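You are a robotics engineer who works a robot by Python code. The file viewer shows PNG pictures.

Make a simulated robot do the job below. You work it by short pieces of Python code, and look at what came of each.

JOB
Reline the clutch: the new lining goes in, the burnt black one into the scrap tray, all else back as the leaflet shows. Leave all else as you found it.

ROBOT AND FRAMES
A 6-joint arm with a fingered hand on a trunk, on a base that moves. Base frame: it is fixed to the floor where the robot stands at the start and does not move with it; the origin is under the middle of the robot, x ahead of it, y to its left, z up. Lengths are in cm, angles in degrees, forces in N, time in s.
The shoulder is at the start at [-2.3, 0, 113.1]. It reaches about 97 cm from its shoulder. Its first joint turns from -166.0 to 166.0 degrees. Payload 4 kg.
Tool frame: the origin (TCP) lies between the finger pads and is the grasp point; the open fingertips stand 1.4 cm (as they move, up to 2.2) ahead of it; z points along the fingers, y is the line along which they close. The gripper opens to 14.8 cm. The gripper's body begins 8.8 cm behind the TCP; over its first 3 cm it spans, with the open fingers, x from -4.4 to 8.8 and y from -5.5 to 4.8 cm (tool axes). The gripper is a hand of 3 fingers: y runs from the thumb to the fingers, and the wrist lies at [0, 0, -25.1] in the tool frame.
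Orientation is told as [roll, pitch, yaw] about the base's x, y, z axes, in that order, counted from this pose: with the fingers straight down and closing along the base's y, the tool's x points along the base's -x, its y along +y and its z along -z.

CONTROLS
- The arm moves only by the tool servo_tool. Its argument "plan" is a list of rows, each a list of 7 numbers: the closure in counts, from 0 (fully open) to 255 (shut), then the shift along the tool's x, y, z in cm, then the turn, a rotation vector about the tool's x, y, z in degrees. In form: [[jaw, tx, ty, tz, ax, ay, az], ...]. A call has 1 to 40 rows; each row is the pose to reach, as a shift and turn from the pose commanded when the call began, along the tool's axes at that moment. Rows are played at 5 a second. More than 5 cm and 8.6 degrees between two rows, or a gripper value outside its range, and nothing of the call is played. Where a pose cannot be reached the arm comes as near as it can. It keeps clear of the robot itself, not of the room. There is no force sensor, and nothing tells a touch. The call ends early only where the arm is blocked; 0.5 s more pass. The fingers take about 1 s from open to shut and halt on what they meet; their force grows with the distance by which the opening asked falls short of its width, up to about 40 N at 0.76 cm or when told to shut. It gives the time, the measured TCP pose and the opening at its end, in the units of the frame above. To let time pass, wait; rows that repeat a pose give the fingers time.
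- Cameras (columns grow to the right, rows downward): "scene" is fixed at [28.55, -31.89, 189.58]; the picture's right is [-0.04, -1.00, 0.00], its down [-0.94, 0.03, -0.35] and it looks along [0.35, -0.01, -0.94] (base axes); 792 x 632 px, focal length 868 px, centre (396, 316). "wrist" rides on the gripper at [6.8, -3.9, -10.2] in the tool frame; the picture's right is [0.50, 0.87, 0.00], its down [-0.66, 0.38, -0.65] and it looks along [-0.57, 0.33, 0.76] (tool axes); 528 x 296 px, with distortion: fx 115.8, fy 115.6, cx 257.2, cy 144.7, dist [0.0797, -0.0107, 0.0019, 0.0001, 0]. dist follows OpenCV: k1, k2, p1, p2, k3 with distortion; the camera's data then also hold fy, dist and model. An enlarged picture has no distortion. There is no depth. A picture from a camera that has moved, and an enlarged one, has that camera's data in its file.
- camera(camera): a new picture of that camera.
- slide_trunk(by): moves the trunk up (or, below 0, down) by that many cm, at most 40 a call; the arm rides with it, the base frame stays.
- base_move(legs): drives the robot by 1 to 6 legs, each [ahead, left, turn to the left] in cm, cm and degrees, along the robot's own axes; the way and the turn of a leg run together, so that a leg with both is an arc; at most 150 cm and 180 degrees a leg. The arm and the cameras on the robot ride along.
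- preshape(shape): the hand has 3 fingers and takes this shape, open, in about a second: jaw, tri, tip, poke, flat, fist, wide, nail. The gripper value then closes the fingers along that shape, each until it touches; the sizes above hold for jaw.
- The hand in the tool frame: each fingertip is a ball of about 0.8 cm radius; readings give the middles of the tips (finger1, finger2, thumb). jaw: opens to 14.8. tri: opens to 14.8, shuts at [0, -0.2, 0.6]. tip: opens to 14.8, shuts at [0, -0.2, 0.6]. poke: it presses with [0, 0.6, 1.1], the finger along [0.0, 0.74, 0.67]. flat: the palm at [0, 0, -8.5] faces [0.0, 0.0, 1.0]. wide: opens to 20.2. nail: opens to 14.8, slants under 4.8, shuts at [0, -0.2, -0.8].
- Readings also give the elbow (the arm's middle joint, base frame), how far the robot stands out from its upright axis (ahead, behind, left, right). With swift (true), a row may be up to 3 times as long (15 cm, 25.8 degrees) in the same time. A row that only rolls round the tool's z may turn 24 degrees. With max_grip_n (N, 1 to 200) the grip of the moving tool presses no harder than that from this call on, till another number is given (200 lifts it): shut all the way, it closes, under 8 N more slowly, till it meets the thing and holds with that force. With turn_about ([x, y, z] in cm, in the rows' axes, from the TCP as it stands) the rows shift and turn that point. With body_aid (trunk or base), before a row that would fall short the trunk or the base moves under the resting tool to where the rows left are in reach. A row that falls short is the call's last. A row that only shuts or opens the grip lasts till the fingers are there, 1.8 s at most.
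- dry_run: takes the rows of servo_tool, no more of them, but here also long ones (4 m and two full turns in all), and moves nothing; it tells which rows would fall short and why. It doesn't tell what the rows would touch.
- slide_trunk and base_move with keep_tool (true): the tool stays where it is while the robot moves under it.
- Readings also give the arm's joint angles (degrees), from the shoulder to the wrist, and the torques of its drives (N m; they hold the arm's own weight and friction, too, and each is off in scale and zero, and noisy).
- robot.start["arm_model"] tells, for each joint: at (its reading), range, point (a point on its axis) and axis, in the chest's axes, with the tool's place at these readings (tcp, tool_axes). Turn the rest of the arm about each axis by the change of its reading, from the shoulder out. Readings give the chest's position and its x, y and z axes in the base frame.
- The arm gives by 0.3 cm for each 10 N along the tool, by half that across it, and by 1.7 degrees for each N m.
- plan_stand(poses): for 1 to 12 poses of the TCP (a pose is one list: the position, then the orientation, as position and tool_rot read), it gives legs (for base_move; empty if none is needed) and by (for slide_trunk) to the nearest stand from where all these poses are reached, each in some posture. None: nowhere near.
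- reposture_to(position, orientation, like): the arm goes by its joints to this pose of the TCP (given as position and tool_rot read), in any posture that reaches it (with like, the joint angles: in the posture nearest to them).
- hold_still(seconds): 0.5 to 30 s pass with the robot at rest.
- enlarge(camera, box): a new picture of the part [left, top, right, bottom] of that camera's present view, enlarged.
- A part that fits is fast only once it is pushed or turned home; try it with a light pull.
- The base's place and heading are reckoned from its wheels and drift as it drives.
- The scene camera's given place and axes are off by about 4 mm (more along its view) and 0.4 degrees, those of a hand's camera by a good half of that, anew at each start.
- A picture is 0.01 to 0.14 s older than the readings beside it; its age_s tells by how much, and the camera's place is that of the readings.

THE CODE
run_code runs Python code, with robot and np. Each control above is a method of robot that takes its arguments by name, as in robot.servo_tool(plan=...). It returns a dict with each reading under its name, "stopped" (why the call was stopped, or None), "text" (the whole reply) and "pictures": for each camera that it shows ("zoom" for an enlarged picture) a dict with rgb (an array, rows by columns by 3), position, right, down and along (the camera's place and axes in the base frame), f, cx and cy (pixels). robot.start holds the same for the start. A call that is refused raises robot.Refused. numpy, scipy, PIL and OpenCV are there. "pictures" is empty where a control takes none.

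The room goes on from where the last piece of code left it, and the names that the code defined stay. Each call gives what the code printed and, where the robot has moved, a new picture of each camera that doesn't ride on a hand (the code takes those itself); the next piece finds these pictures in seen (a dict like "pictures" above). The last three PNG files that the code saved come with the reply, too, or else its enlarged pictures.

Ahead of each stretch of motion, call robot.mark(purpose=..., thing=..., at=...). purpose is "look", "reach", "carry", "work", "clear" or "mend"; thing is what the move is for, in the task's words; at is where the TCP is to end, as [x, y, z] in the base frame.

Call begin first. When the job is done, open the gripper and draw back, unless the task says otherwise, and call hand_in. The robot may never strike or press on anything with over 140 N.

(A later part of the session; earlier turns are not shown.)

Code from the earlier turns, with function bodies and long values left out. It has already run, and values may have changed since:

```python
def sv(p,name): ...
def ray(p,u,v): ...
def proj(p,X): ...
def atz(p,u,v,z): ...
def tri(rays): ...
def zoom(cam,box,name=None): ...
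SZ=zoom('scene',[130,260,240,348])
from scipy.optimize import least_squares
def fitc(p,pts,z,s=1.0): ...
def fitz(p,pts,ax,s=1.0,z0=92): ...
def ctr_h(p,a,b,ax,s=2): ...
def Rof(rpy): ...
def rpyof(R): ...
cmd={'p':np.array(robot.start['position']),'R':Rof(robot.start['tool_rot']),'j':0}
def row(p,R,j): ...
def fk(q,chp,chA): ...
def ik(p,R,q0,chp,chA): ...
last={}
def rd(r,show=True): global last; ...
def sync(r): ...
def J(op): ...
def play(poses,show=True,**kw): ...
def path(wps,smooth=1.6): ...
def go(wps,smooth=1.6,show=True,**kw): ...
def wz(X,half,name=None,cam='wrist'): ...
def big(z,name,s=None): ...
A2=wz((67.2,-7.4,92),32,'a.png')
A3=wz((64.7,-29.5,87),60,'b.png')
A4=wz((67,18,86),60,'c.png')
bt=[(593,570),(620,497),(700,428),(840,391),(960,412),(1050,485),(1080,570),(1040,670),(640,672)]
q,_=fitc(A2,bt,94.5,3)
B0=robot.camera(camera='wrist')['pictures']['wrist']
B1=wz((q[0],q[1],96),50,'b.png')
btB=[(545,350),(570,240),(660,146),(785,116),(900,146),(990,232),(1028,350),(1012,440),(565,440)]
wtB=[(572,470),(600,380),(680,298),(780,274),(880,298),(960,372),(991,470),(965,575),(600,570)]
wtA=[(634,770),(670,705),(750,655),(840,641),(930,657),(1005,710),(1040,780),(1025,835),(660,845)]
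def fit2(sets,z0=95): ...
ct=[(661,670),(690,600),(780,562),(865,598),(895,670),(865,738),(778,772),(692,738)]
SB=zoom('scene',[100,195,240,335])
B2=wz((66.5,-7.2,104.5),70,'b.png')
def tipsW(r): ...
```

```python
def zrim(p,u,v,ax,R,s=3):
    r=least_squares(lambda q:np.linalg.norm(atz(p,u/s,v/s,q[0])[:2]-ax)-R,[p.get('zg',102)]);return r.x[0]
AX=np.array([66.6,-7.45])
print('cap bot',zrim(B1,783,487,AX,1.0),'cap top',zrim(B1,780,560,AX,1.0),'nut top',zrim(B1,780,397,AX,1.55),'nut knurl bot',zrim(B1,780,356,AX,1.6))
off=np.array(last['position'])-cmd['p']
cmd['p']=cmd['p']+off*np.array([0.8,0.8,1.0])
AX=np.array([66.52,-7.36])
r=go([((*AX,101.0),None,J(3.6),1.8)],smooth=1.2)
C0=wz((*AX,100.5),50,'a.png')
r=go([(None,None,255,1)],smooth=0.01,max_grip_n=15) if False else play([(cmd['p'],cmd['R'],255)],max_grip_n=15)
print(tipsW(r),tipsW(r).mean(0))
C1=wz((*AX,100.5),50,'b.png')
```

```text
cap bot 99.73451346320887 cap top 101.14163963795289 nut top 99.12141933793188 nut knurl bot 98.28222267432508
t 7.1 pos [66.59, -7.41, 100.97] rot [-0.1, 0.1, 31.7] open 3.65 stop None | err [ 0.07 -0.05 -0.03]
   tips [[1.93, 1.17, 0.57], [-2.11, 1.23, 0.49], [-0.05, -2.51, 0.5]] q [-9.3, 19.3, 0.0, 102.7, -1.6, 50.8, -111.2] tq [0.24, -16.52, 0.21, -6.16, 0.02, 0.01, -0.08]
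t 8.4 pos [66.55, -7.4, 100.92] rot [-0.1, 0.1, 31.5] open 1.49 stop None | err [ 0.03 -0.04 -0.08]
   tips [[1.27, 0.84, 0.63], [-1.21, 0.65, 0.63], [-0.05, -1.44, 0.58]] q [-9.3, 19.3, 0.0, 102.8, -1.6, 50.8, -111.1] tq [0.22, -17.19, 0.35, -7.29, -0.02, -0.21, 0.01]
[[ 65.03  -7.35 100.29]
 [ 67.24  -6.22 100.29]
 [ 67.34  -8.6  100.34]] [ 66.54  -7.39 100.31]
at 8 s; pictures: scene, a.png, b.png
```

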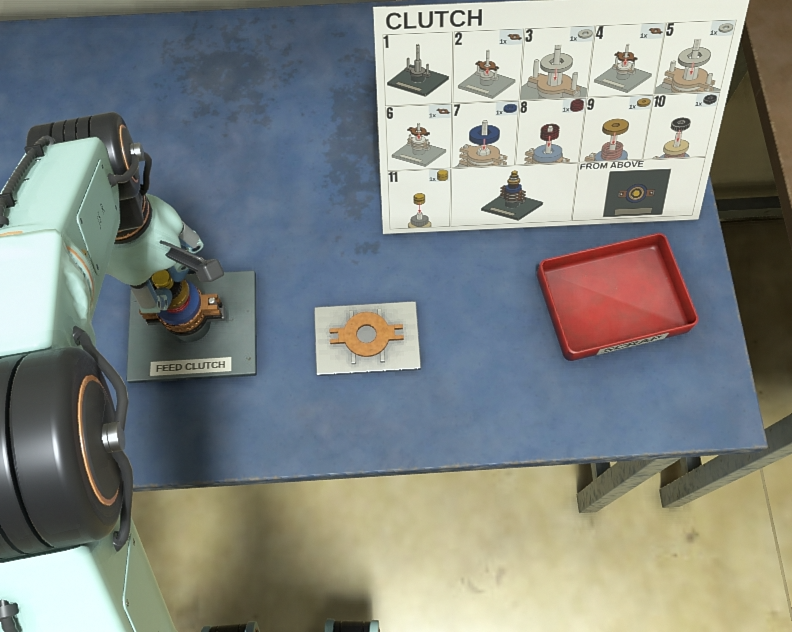

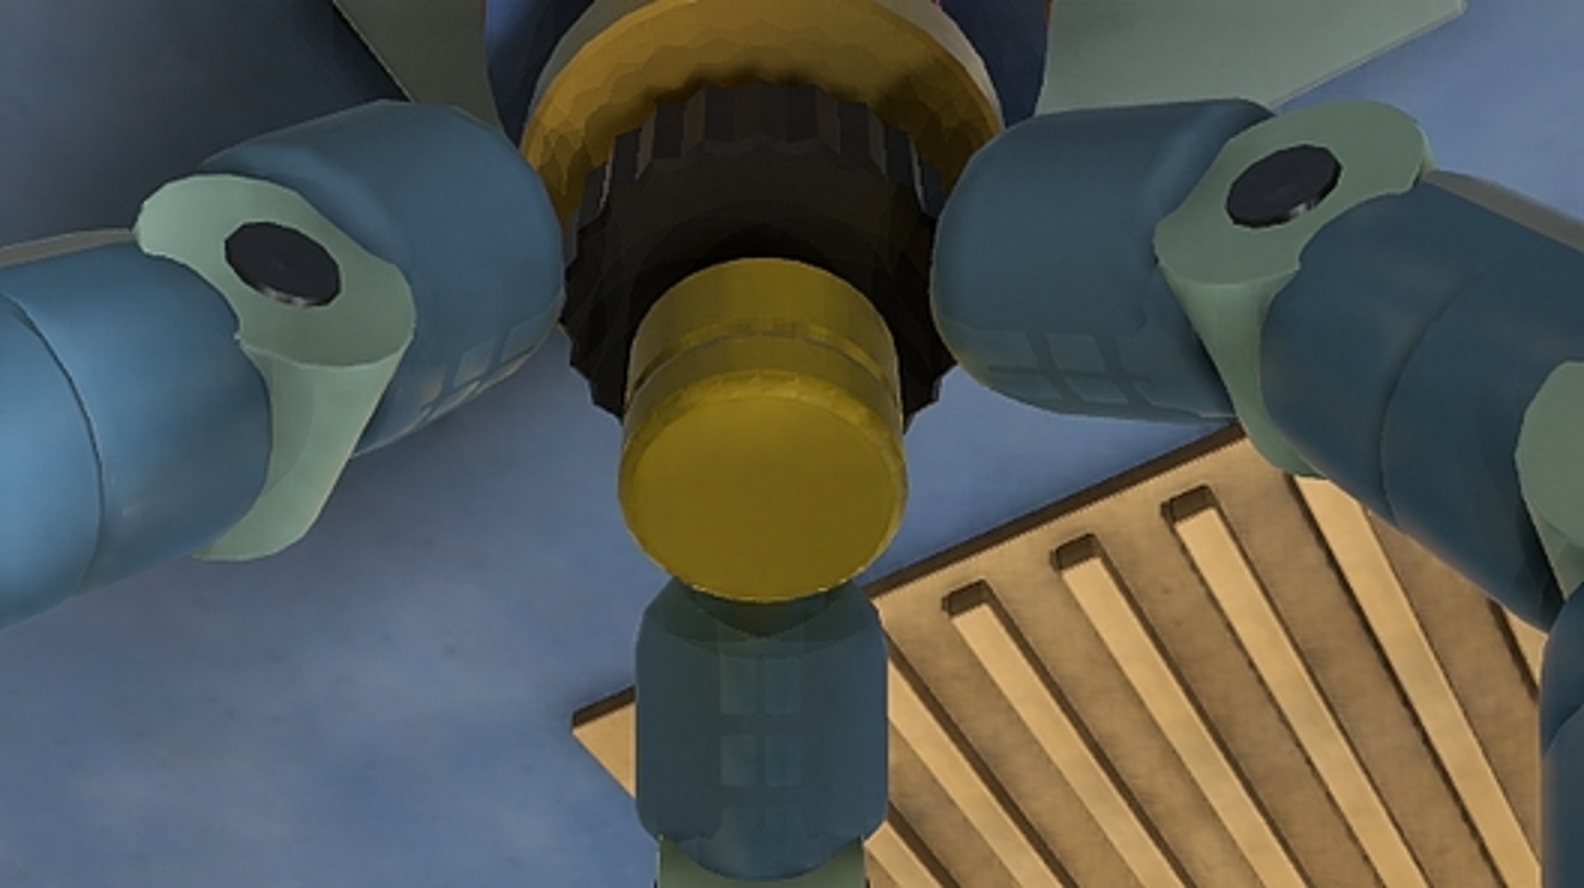

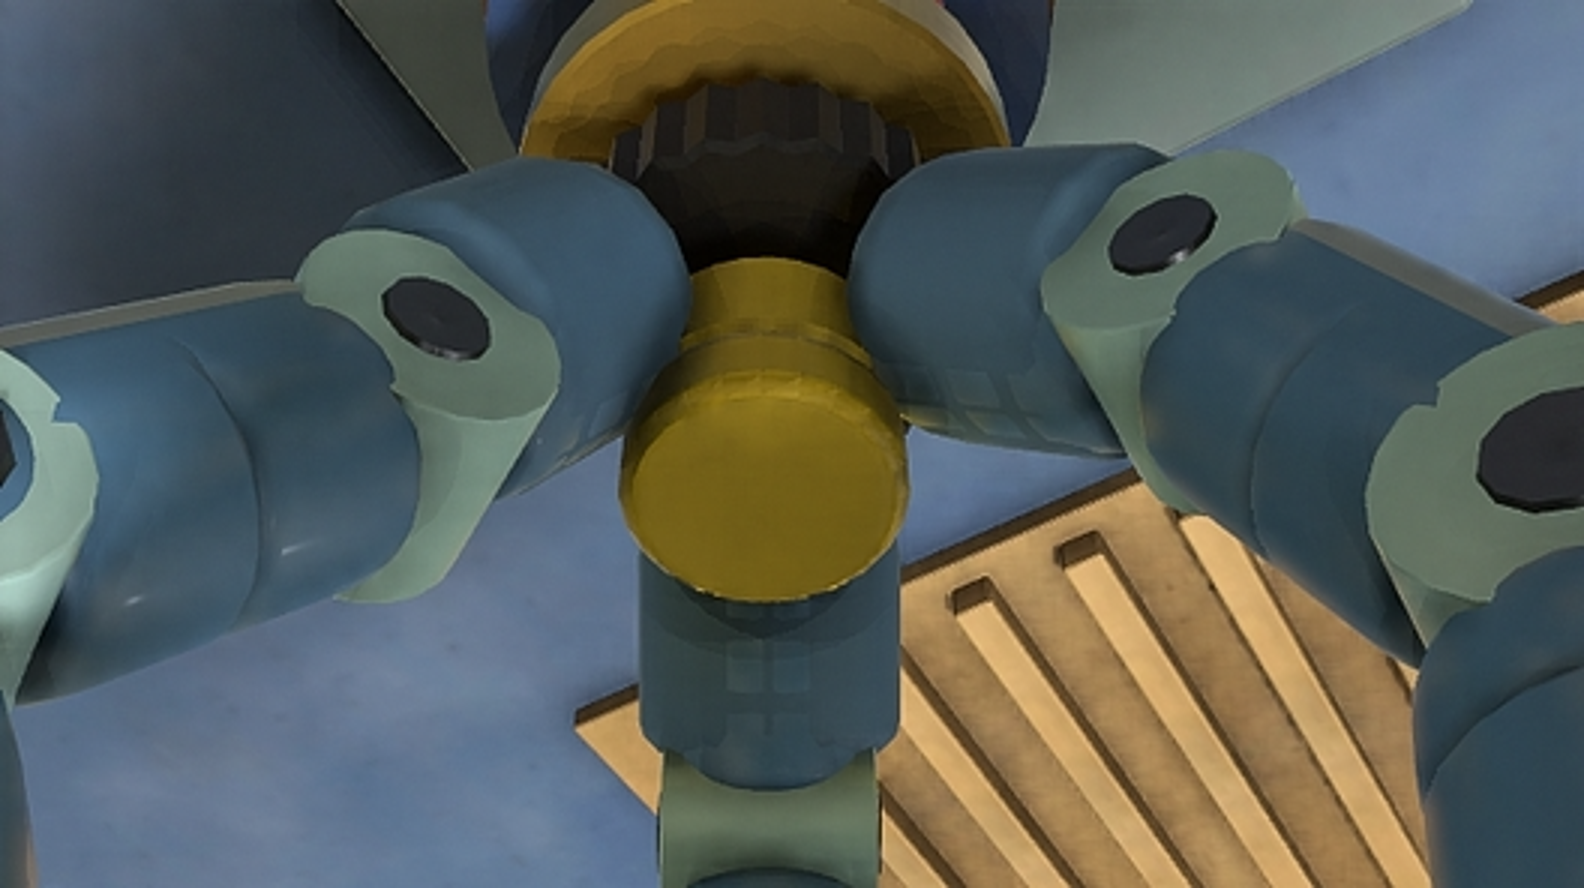

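```python
robot.mark(purpose='work',thing='yellow cap',at=[*AX,102.0])
r=go([((*AX,101.9),None,None,0.35)],smooth=0.8)
C2=wz((*AX,100.5),50,'a.png')
```

```text
t 9.5 pos [66.51, -7.45, 101.85] rot [-0.1, 0.1, 31.6] open 1.58 stop None | err [-0.01 -0.09 -0.05]
   tips [[1.36, 0.68, 0.65], [-1.26, 0.78, 0.51], [0.09, -1.62, 0.57]] q [-9.2, 18.4, 0.0, 102.2, -1.6, 52.1, -111.3] tq [0.62, -15.6, -0.14, -6.05, 0.04, 0.06, -0.06]
at 10 s; pictures: scene, a.png
```

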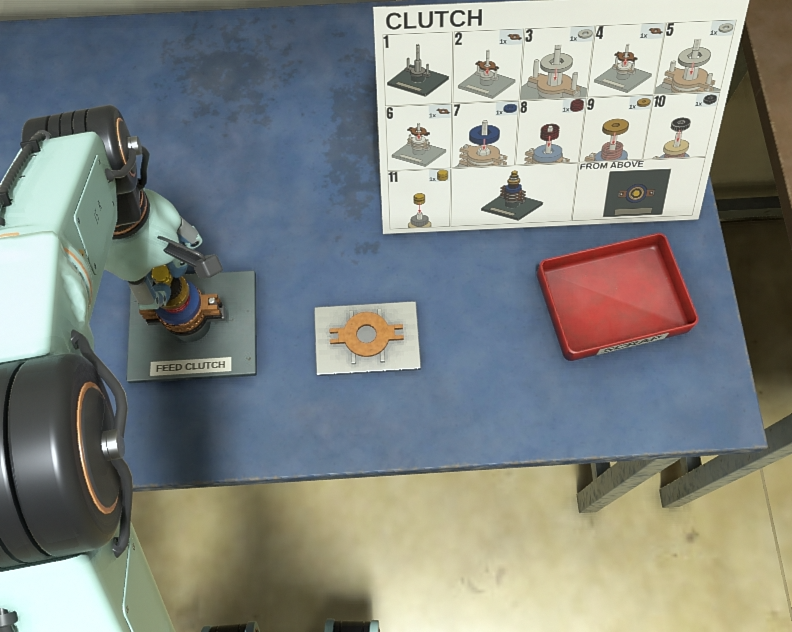

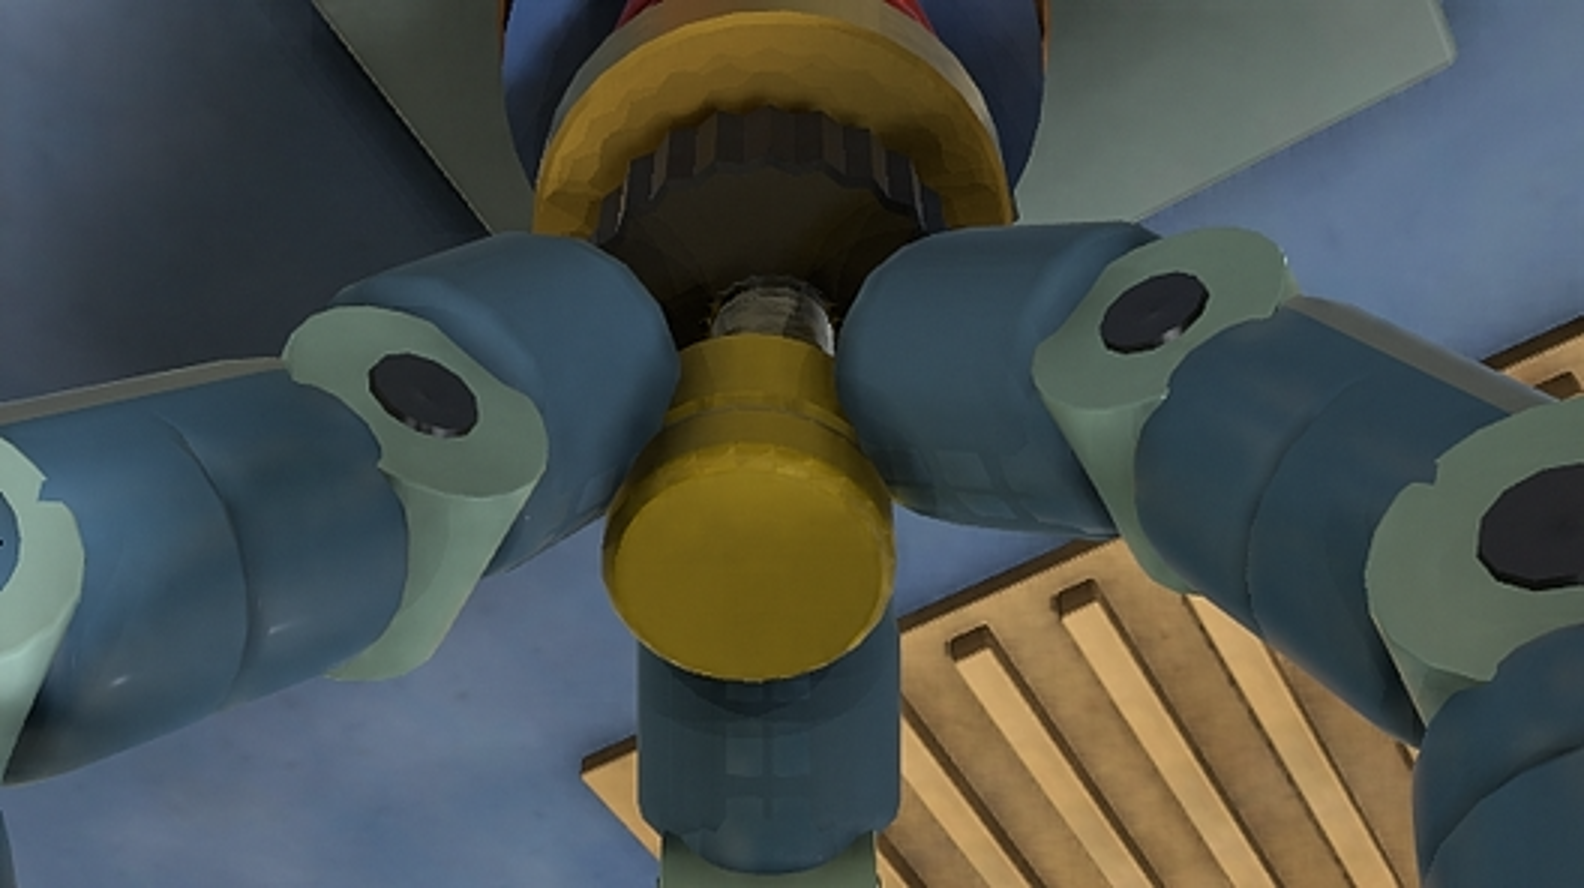

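```python
def T(*obs): 
    X,e=tri([ray(p,u/s,v/s) for p,u,v,s in obs]);return X,np.round(e,2)
print('NR top',T((A4,1138,57,3),(B2,1556,142,3)))
print('NR bot',T((A4,1132,47,3),(B2,1549,133,3)))
print('FR top',T((A4,336,368,3),(B2,656,556,3),(C1,575,723,3),(C2,581,770,3)))
print('rib0',T((A4,1080,117,3),(B2,1484,212,3)))
print('rib5',T((A4,713,257,3),(B2,1064,407,3)))
print('rib6',T((A4,646,282,3),(B2,990,440,3)))
print('rib7',T((A4,582,307,3),(B2,920,472,3)))
# scene-derived thicknesses (vertical edges)
def vlen(p,top,bot,ztop,s=1):
    X=atz(p,top[0]/s,top[1]/s,ztop)
    r=least_squares(lambda q:proj(p,X-[0,0,q[0]])[0]-np.array(bot)/s,[0.5]);return r.x[0],r.fun
Z1=zoom('scene',[235,355,275,387]);big(Z1,'a.png',1)
Z2=wz((57,8,85.5),30,'b.png')
Z3=wz((77,9,85.5),30,'c.png')
```

```text
NR top (array([53.23,  6.06, 85.41]), array([0., 0.]))
NR bot (array([53.26,  5.93, 85.11]), array([0.01, 0.01]))
FR top (array([78.52,  6.36, 86.19]), array([0.04, 0.06, 0.05, 0.05]))
rib0 (array([55.21,  6.58, 86.24]), array([0.06, 0.06]))
rib5 (array([66.07,  7.12, 86.24]), array([0.05, 0.05]))
rib6 (array([68.22,  7.13, 86.31]), array([0.04, 0.04]))
rib7 (array([70.32,  7.12, 86.44]), array([0.04, 0.04]))
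at 10 s; pictures: a.png, b.png, c.png
```

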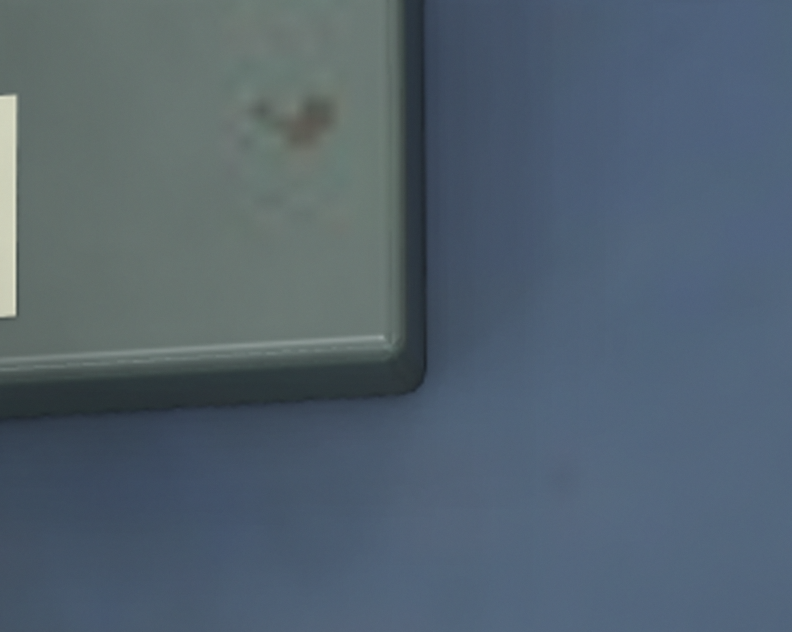

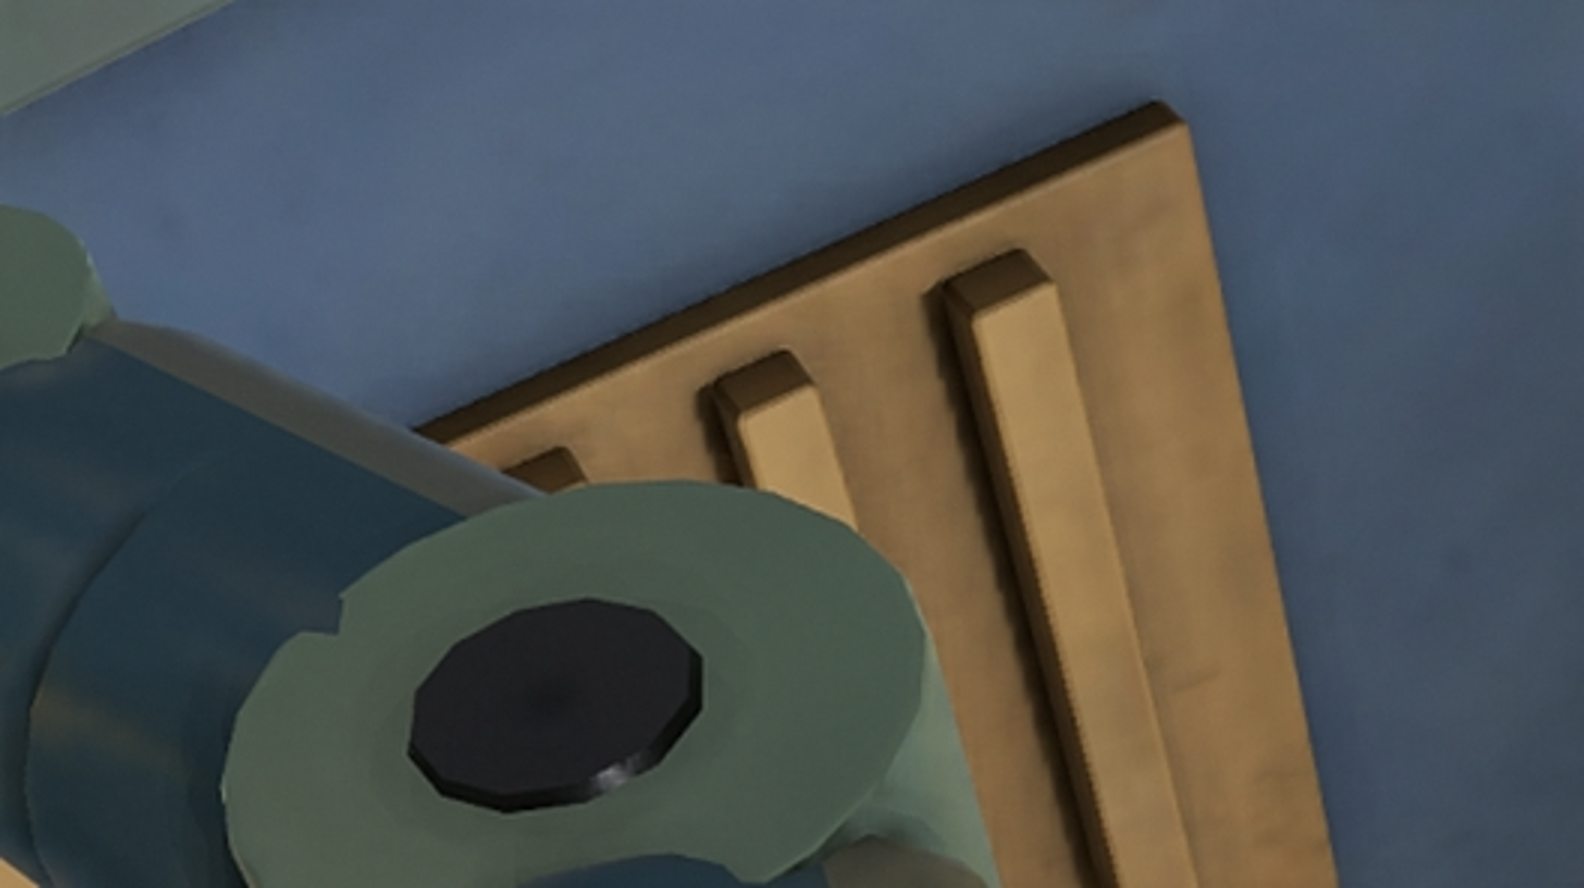

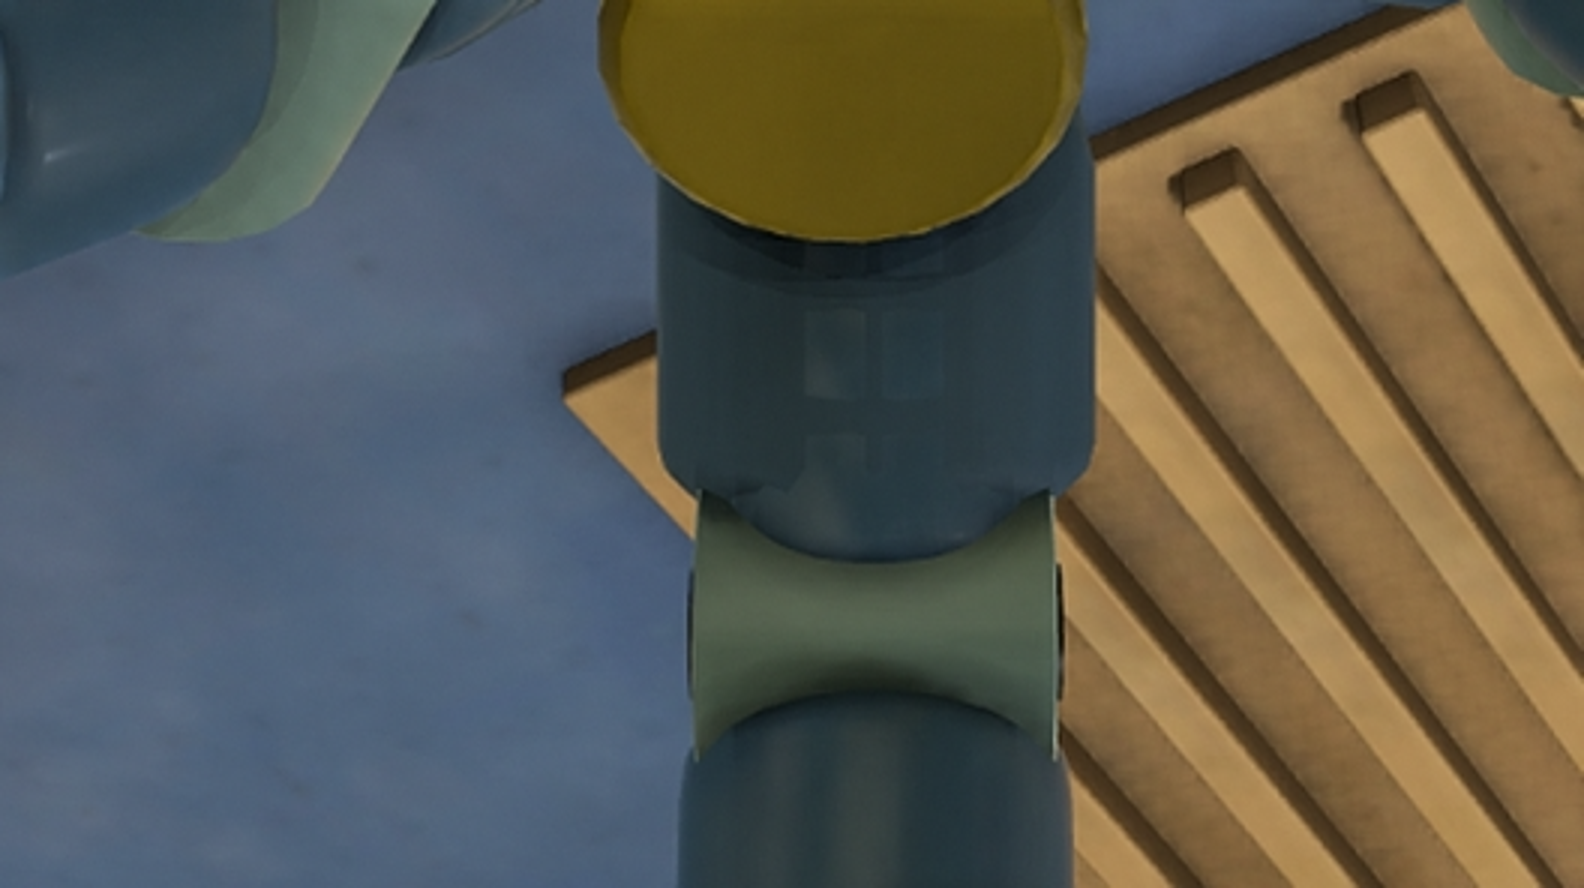

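```python
ctC=[(620,480),(650,405),(765,370),(875,405),(908,480),(870,563),(765,602),(660,565)]
for z in (101.0,101.15,101.3): print(z,fitc(C1,ctC,z,3))
q,_=fitc(C1,ctC,101.15,3);print('cap bot',zrim(C1,765,257,q[:2],q[2]))
CAP=np.array([53.5,-1.0])
robot.mark(purpose='carry',thing='yellow cap',at=[*CAP,86.6])
r=go([((*AX,104.3),None,None,1.8),((57.5,-3,103),None,None,3.5),((*CAP,95),None,None,4),((*CAP,88.2),None,None,3.5),((*CAP,86.65),None,None,0.7)])
D0=wz((*CAP,86),50,'a.png')
D1=robot.camera(camera='wrist')['pictures']['wrist'];big(D1,'b.png',3)
D2=wz((*CAP,86),30,'c.png','scene')
```

```text
101.0 (array([66.71, -7.44,  1.02]), np.float64(0.02829810834556523))
101.15 (array([66.65, -7.54,  1.  ]), np.float64(0.02786934910713068))
101.3 (array([66.59, -7.65,  0.99]), np.float64(0.027440589887143818))
cap bot 99.79744384178878
t 12.6 pos [53.61, -1.17, 86.51] rot [-0.1, 0.2, 31.6] open 1.52 stop None | err [ 0.11 -0.17 -0.14]
   tips [[1.36, 0.68, 0.65], [-1.17, 0.65, 0.63], [0.09, -1.62, 0.57]] q [-21.3, 25.3, 0.0, 128.1, -7.9, 20.1, -92.8] tq [-0.06, -14.74, -0.16, -3.42, 0.1, 0.02, -0.09]
at 13 s; pictures: scene, a.png, b.png, c.png
```

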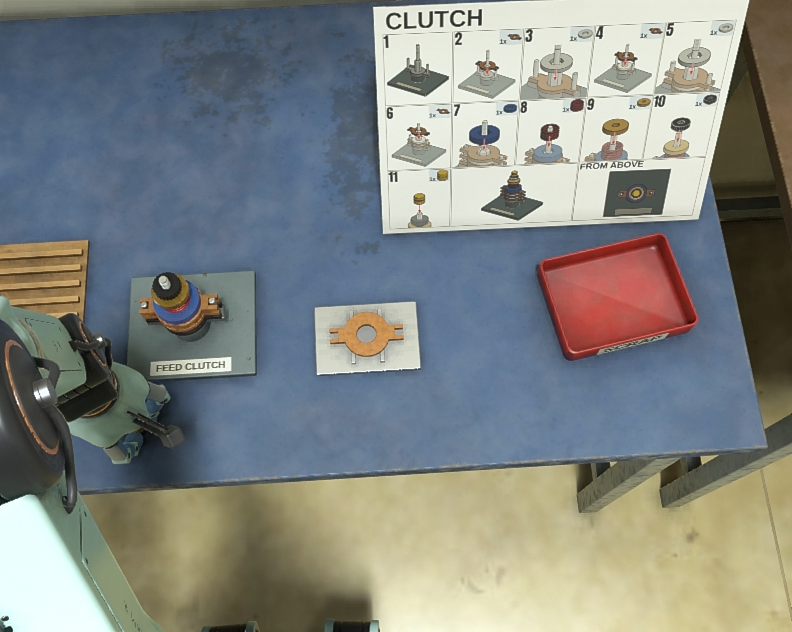

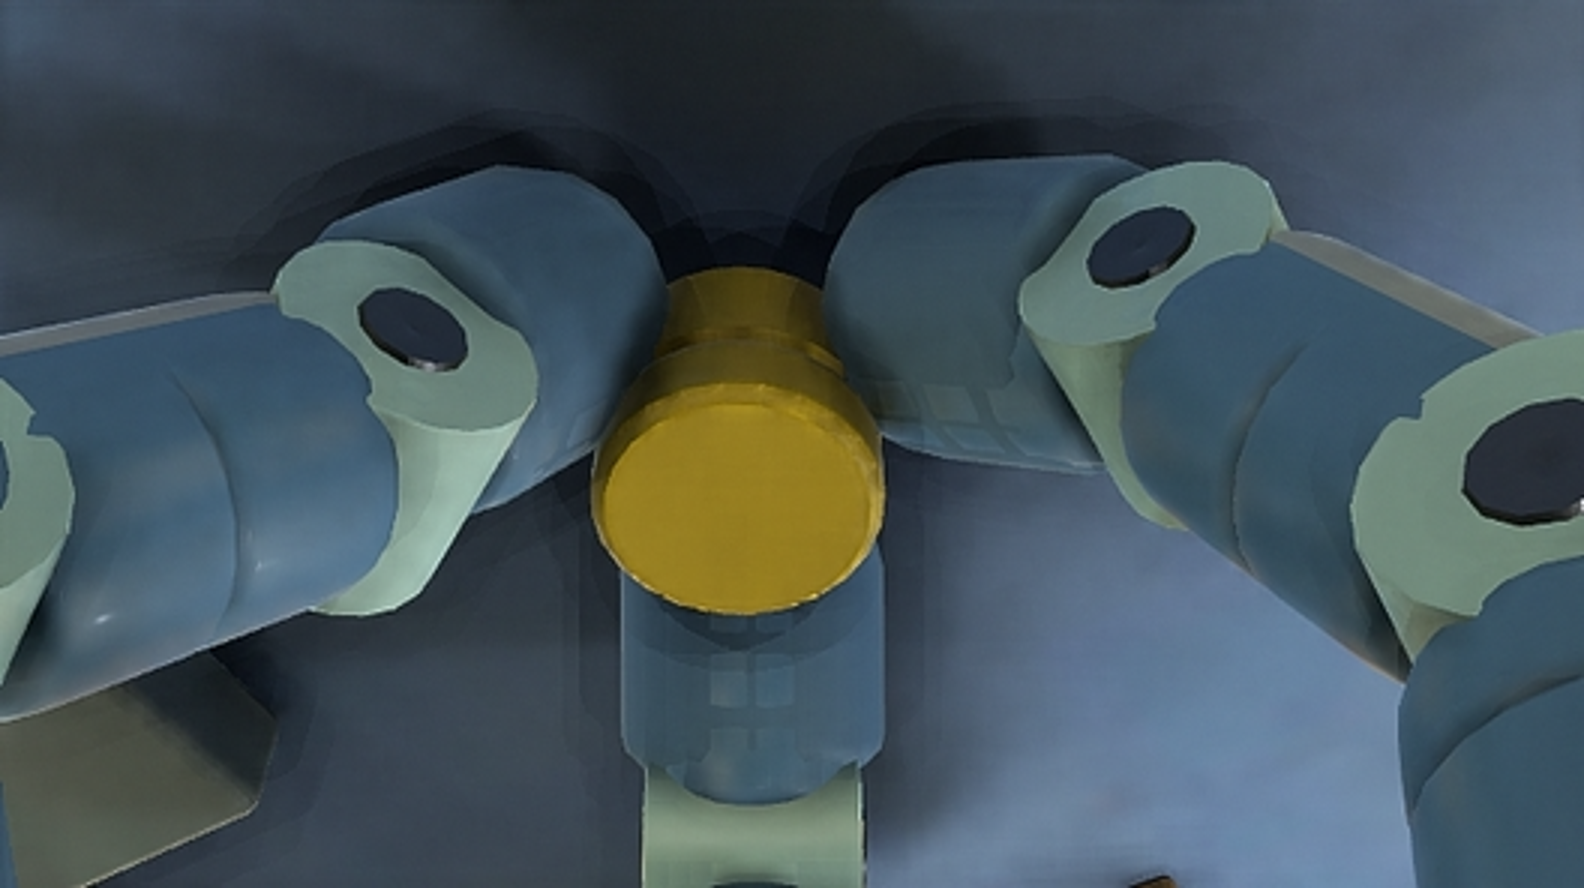

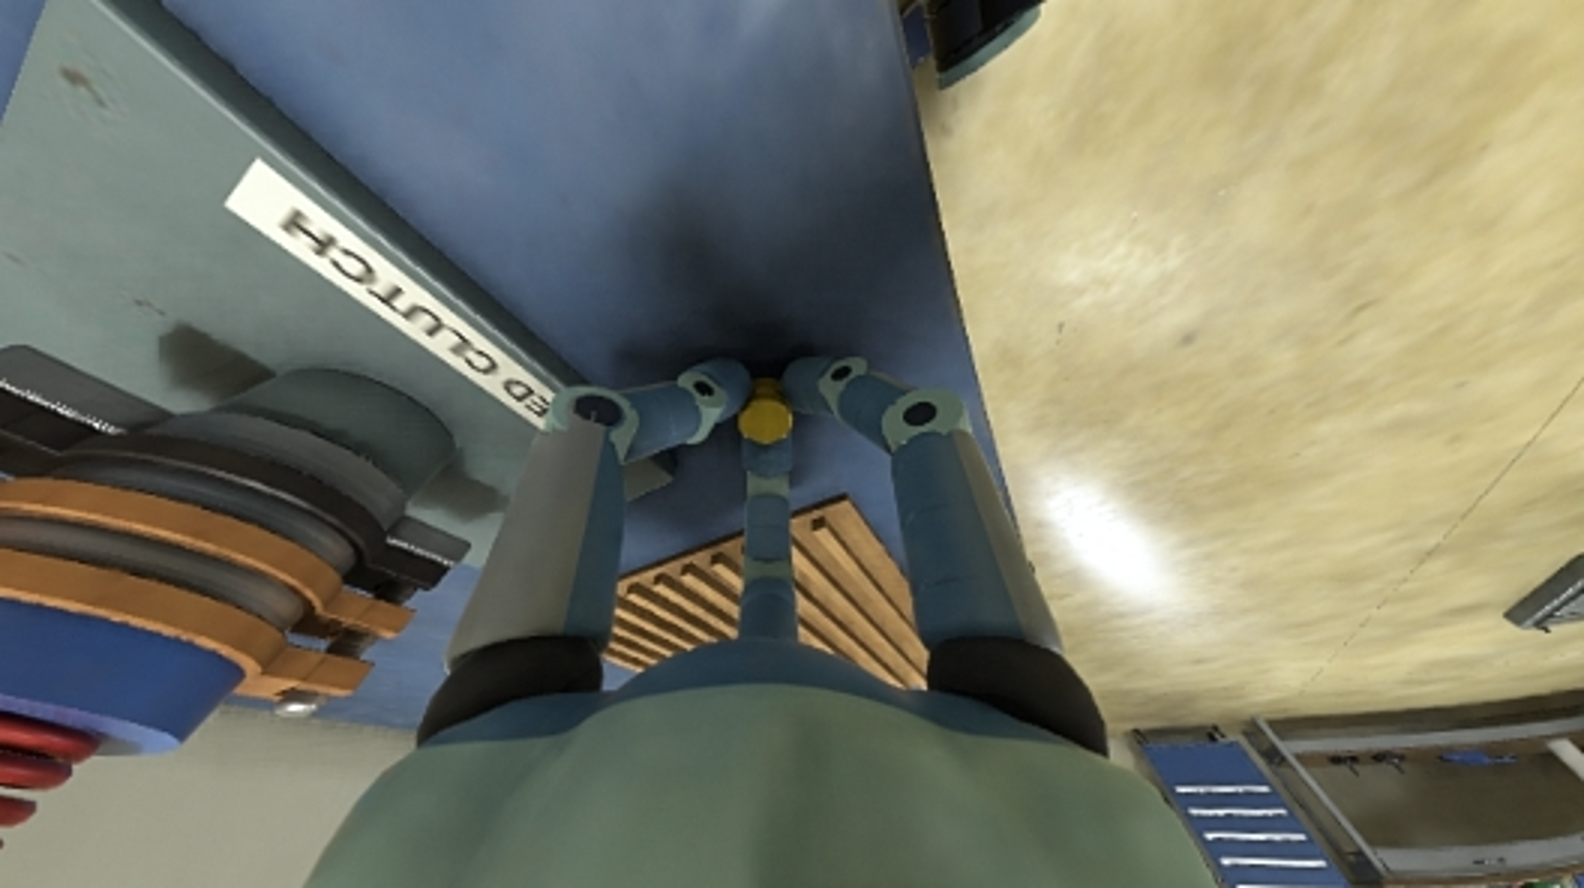

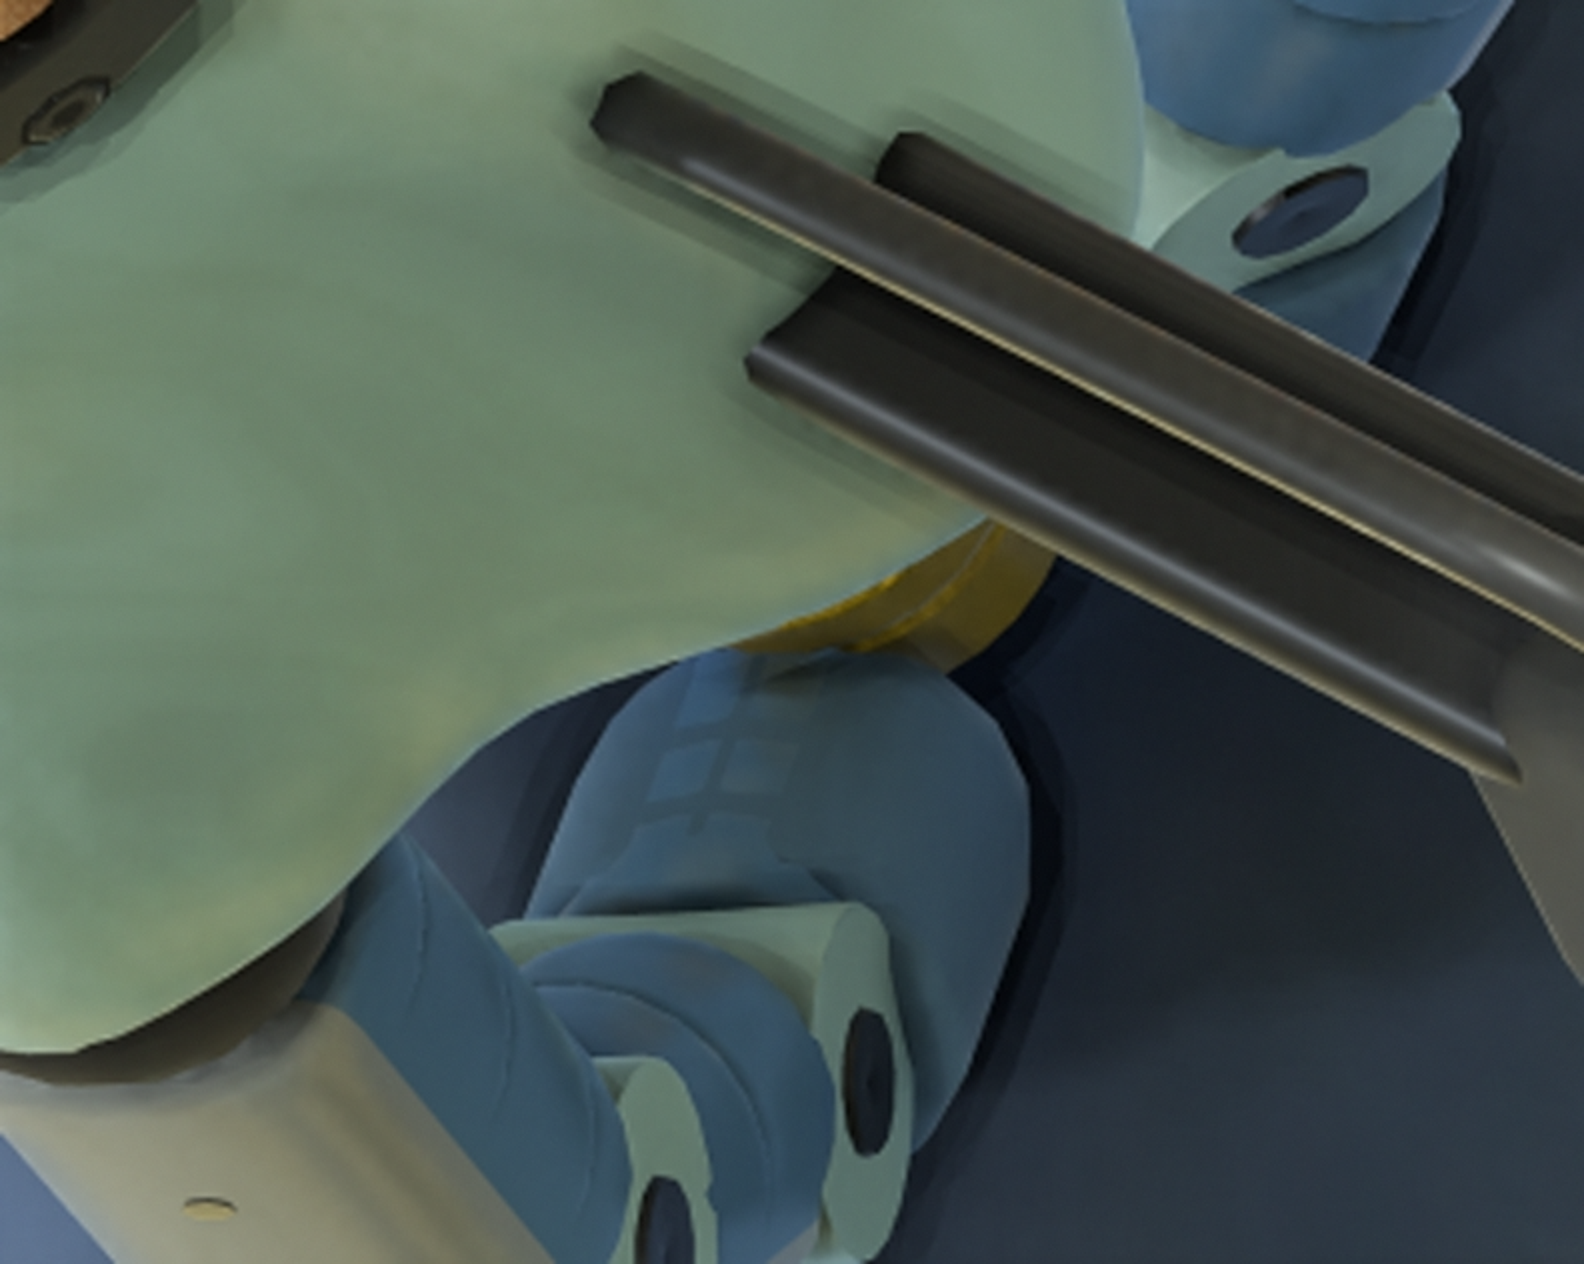

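```python
D3=zoom('wrist',[0,105,170,200]);big(D3,'a.png')
D4=zoom('wrist',[0,160,150,280]);big(D4,'b.png')
D5=zoom('wrist',[240,150,320,195]);big(D5,'c.png')
print(D3['position'],last['chest position'],last['chest axes'])
```

```text
[49.87 -8.   96.5 ] [14.86, -15.08, 113.45] [[0.9919, 0.003, -0.127], [-0.003, 1.0, 0.0], [0.127, 0.0004, 0.9919]]
at 13 s; pictures: a.png, b.png, c.png
```

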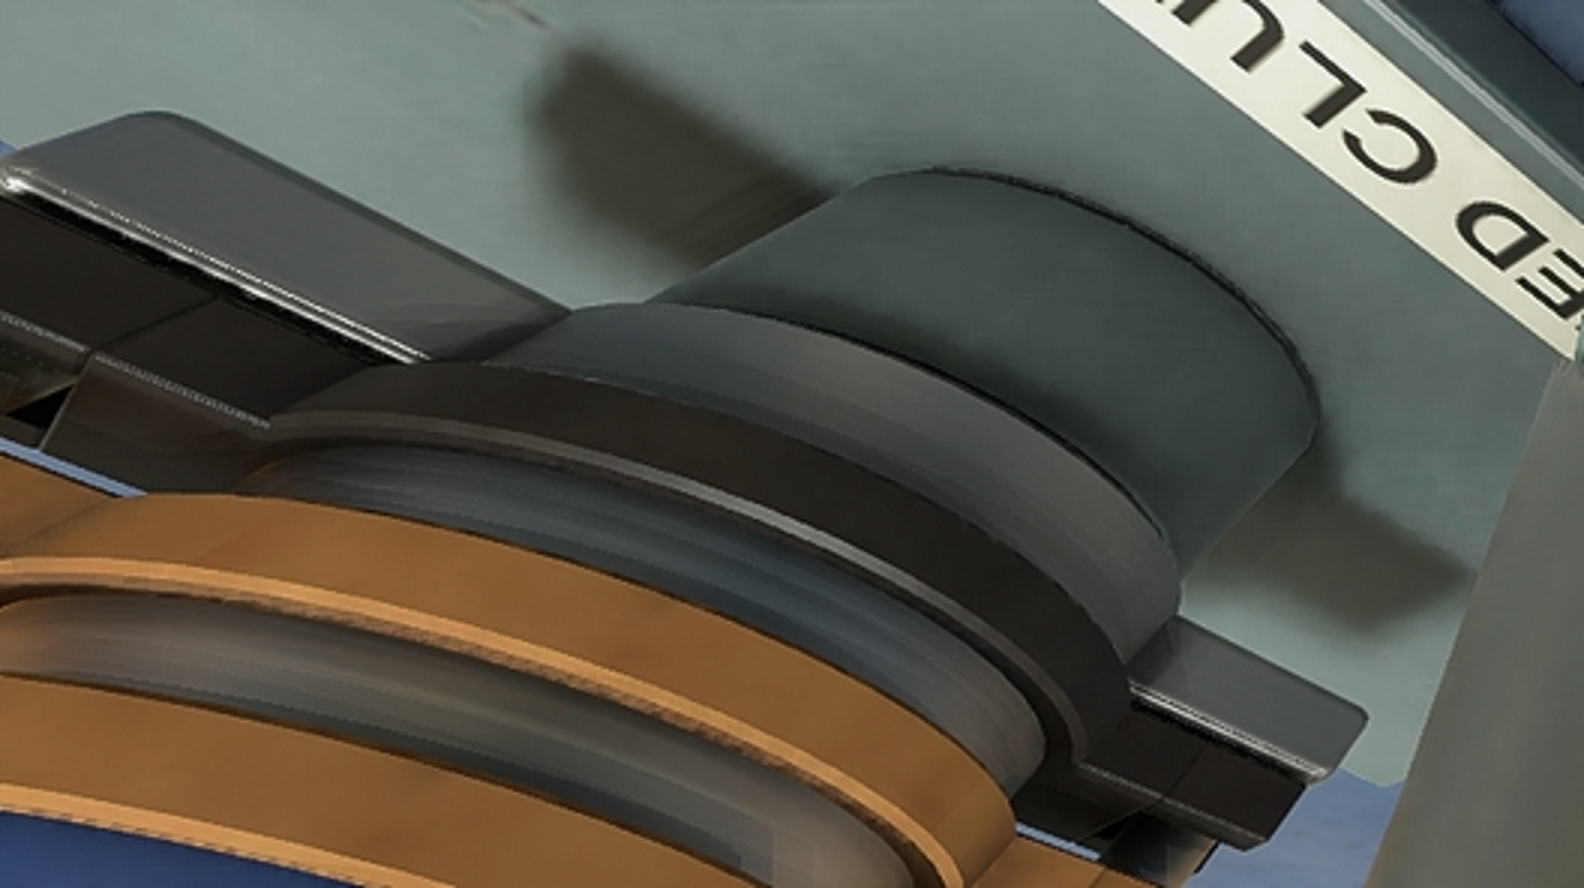

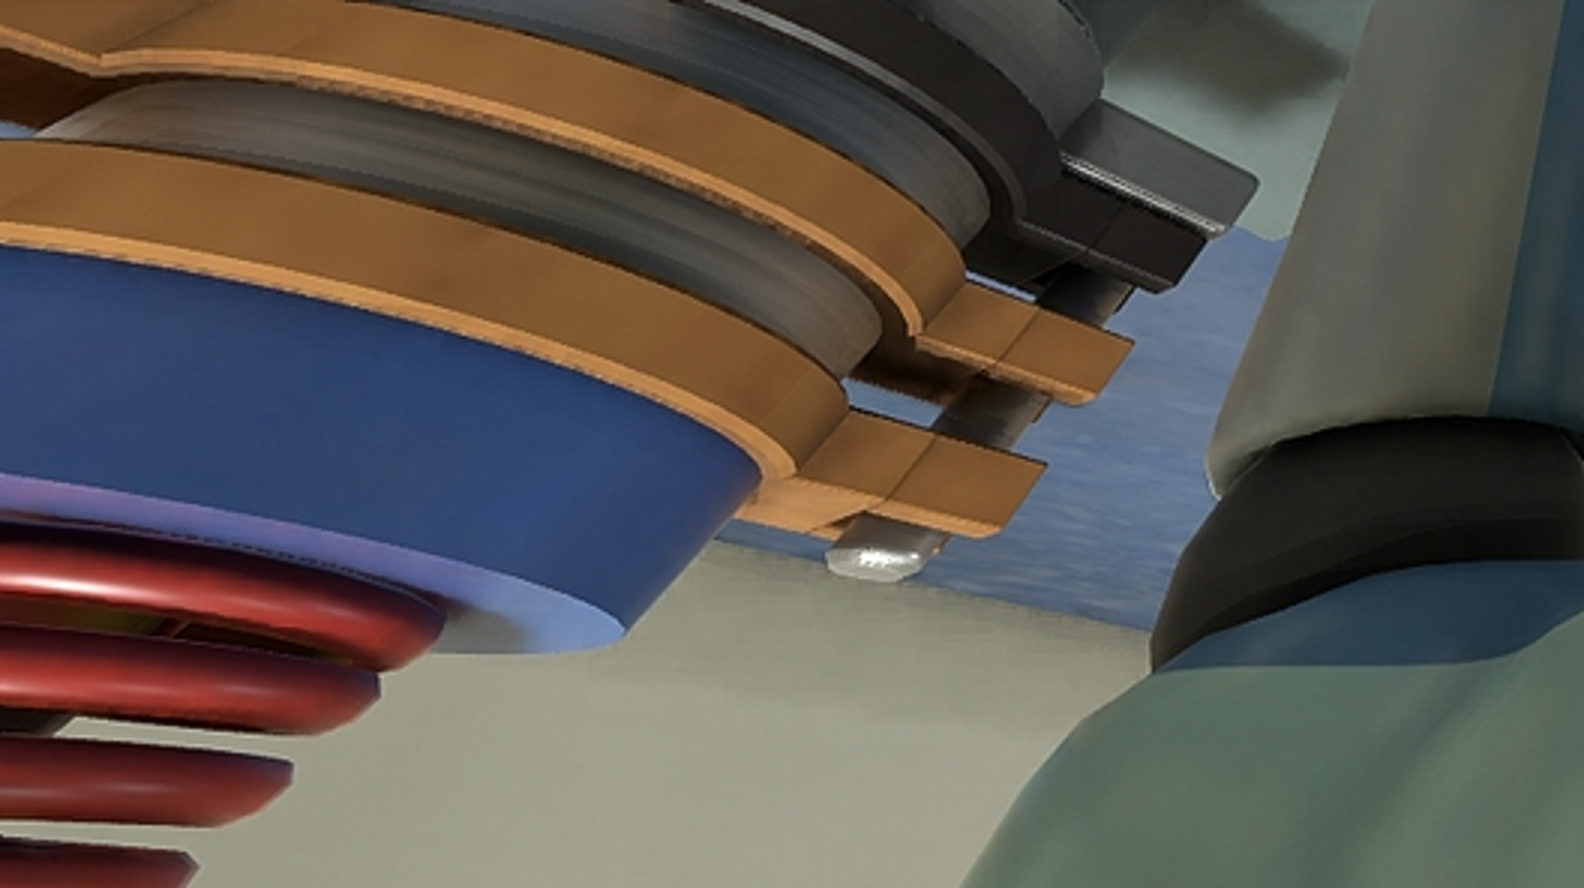

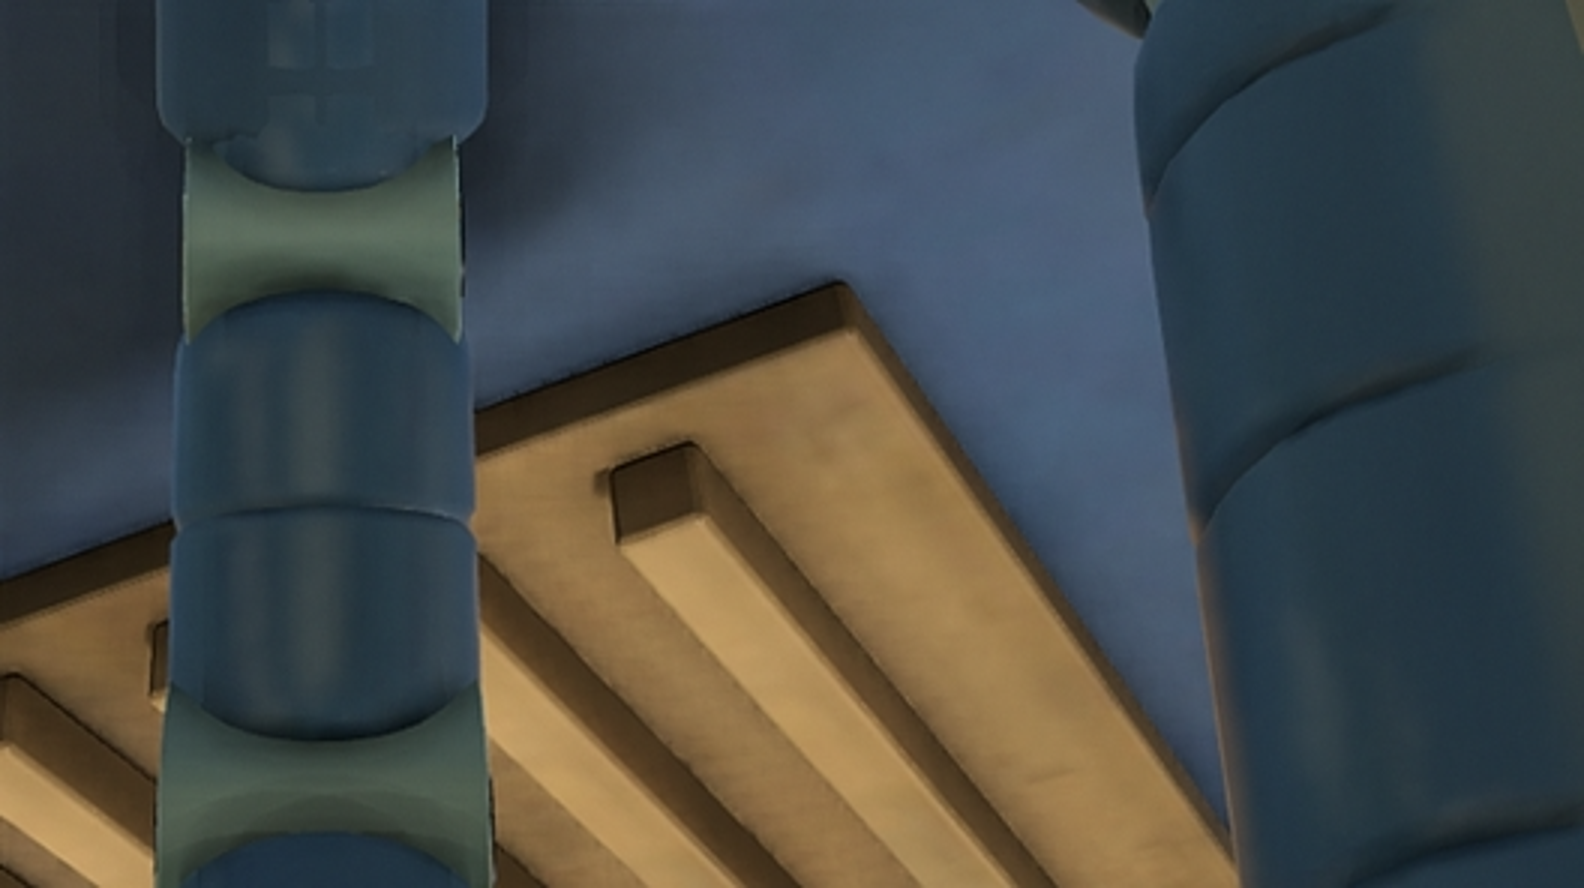

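```python
OBS={'rackNRtop':[(A4,1138,57),(B2,1556,142),(Z2,1186,124),(D5,850,331)],
'rackNRbot':[(A4,1132,47),(B2,1549,133),(Z2,1160,100),(D5,842,282)],
'rib0a':[(Z2,975,318),(D5,619,545)],'rib0b':[(Z2,1055,284),(D5,703,513)],'rib0bb':[(Z2,1022,249),(D5,693,442)],
'l3ear':[(A2,1094,716),(B1,1030,613),(D4,1002,530)],
'pinL':[(B1,951,622),(D4,875,566)],'pinR':[(A2,643,283),(B1,588,20)],
'baseNL':[(A2,1541,324),(B1,1418,385),(D0,258,806)],
'rackFR':[(A4,336,368),(B2,656,556),(C1,575,723),(C2,581,770),(Z3,563,400)]}
for k,o in OBS.items(): print(k,T(*[(p,u,v,3) for p,u,v in o]))
X,_=T(*[(p,u,v,3) for p,u,v in OBS['l3ear']])
def zat(p,u,v,xy,s=3):
    o,d=ray(p,u/s,v/s);t=np.dot(np.array(xy)-o[:2],d[:2])/np.dot(d[:2],d[:2]);return (o+t*d)[2]
for n,a in [('l3top',(1002,530)),('l3bot',(1046,464)),('l2top',(1096,398)),('l2bot',(1134,341)),('l1top',(1173,285)),('l1bot',(1207,236))]: print(n,zat(D4,*a,X[:2]))
print(vlen(D0,(258,806),(275,717),86.05,3))
```

```text
rackNRtop (array([53.21,  6.13, 85.33]), array([0.02, 0.01, 0.01, 0.03]))
rackNRbot (array([53.21,  6.12, 84.87]), array([0.06, 0.03, 0.04, 0.04]))
rib0a (array([55.48,  6.76, 86.1 ]), array([0.03, 0.03]))
rib0b (array([54.75,  6.75, 86.06]), array([0.02, 0.02]))
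rib0bb (array([54.76,  6.75, 85.39]), array([0.03, 0.03]))
l3ear (array([65.56, -2.8 , 93.21]), array([0.04, 0.05, 0.01]))
pinL (array([66.47, -3.34, 93.53]), array([0.03, 0.03]))
pinR (array([ 66.78, -11.36,  93.61]), array([0.02, 0.02]))
baseNL (array([59.5 ,  0.36, 85.78]), array([0.04, 0.08, 0.05]))
rackFR (array([78.55,  6.39, 86.17]), array([0.04, 0.05, 0.06, 0.07, 0.06]))
l3top 93.1979699619778
l3bot 92.54922751246049
l2top 91.82358467944765
l2bot 91.14830800459433
l1top 90.41910617641479
l1bot 89.72426174743309
(np.float64(1.0224839279486735), array([2.51, 0.71]))
at 13 s; pictures: none, as the robot has not moved
```

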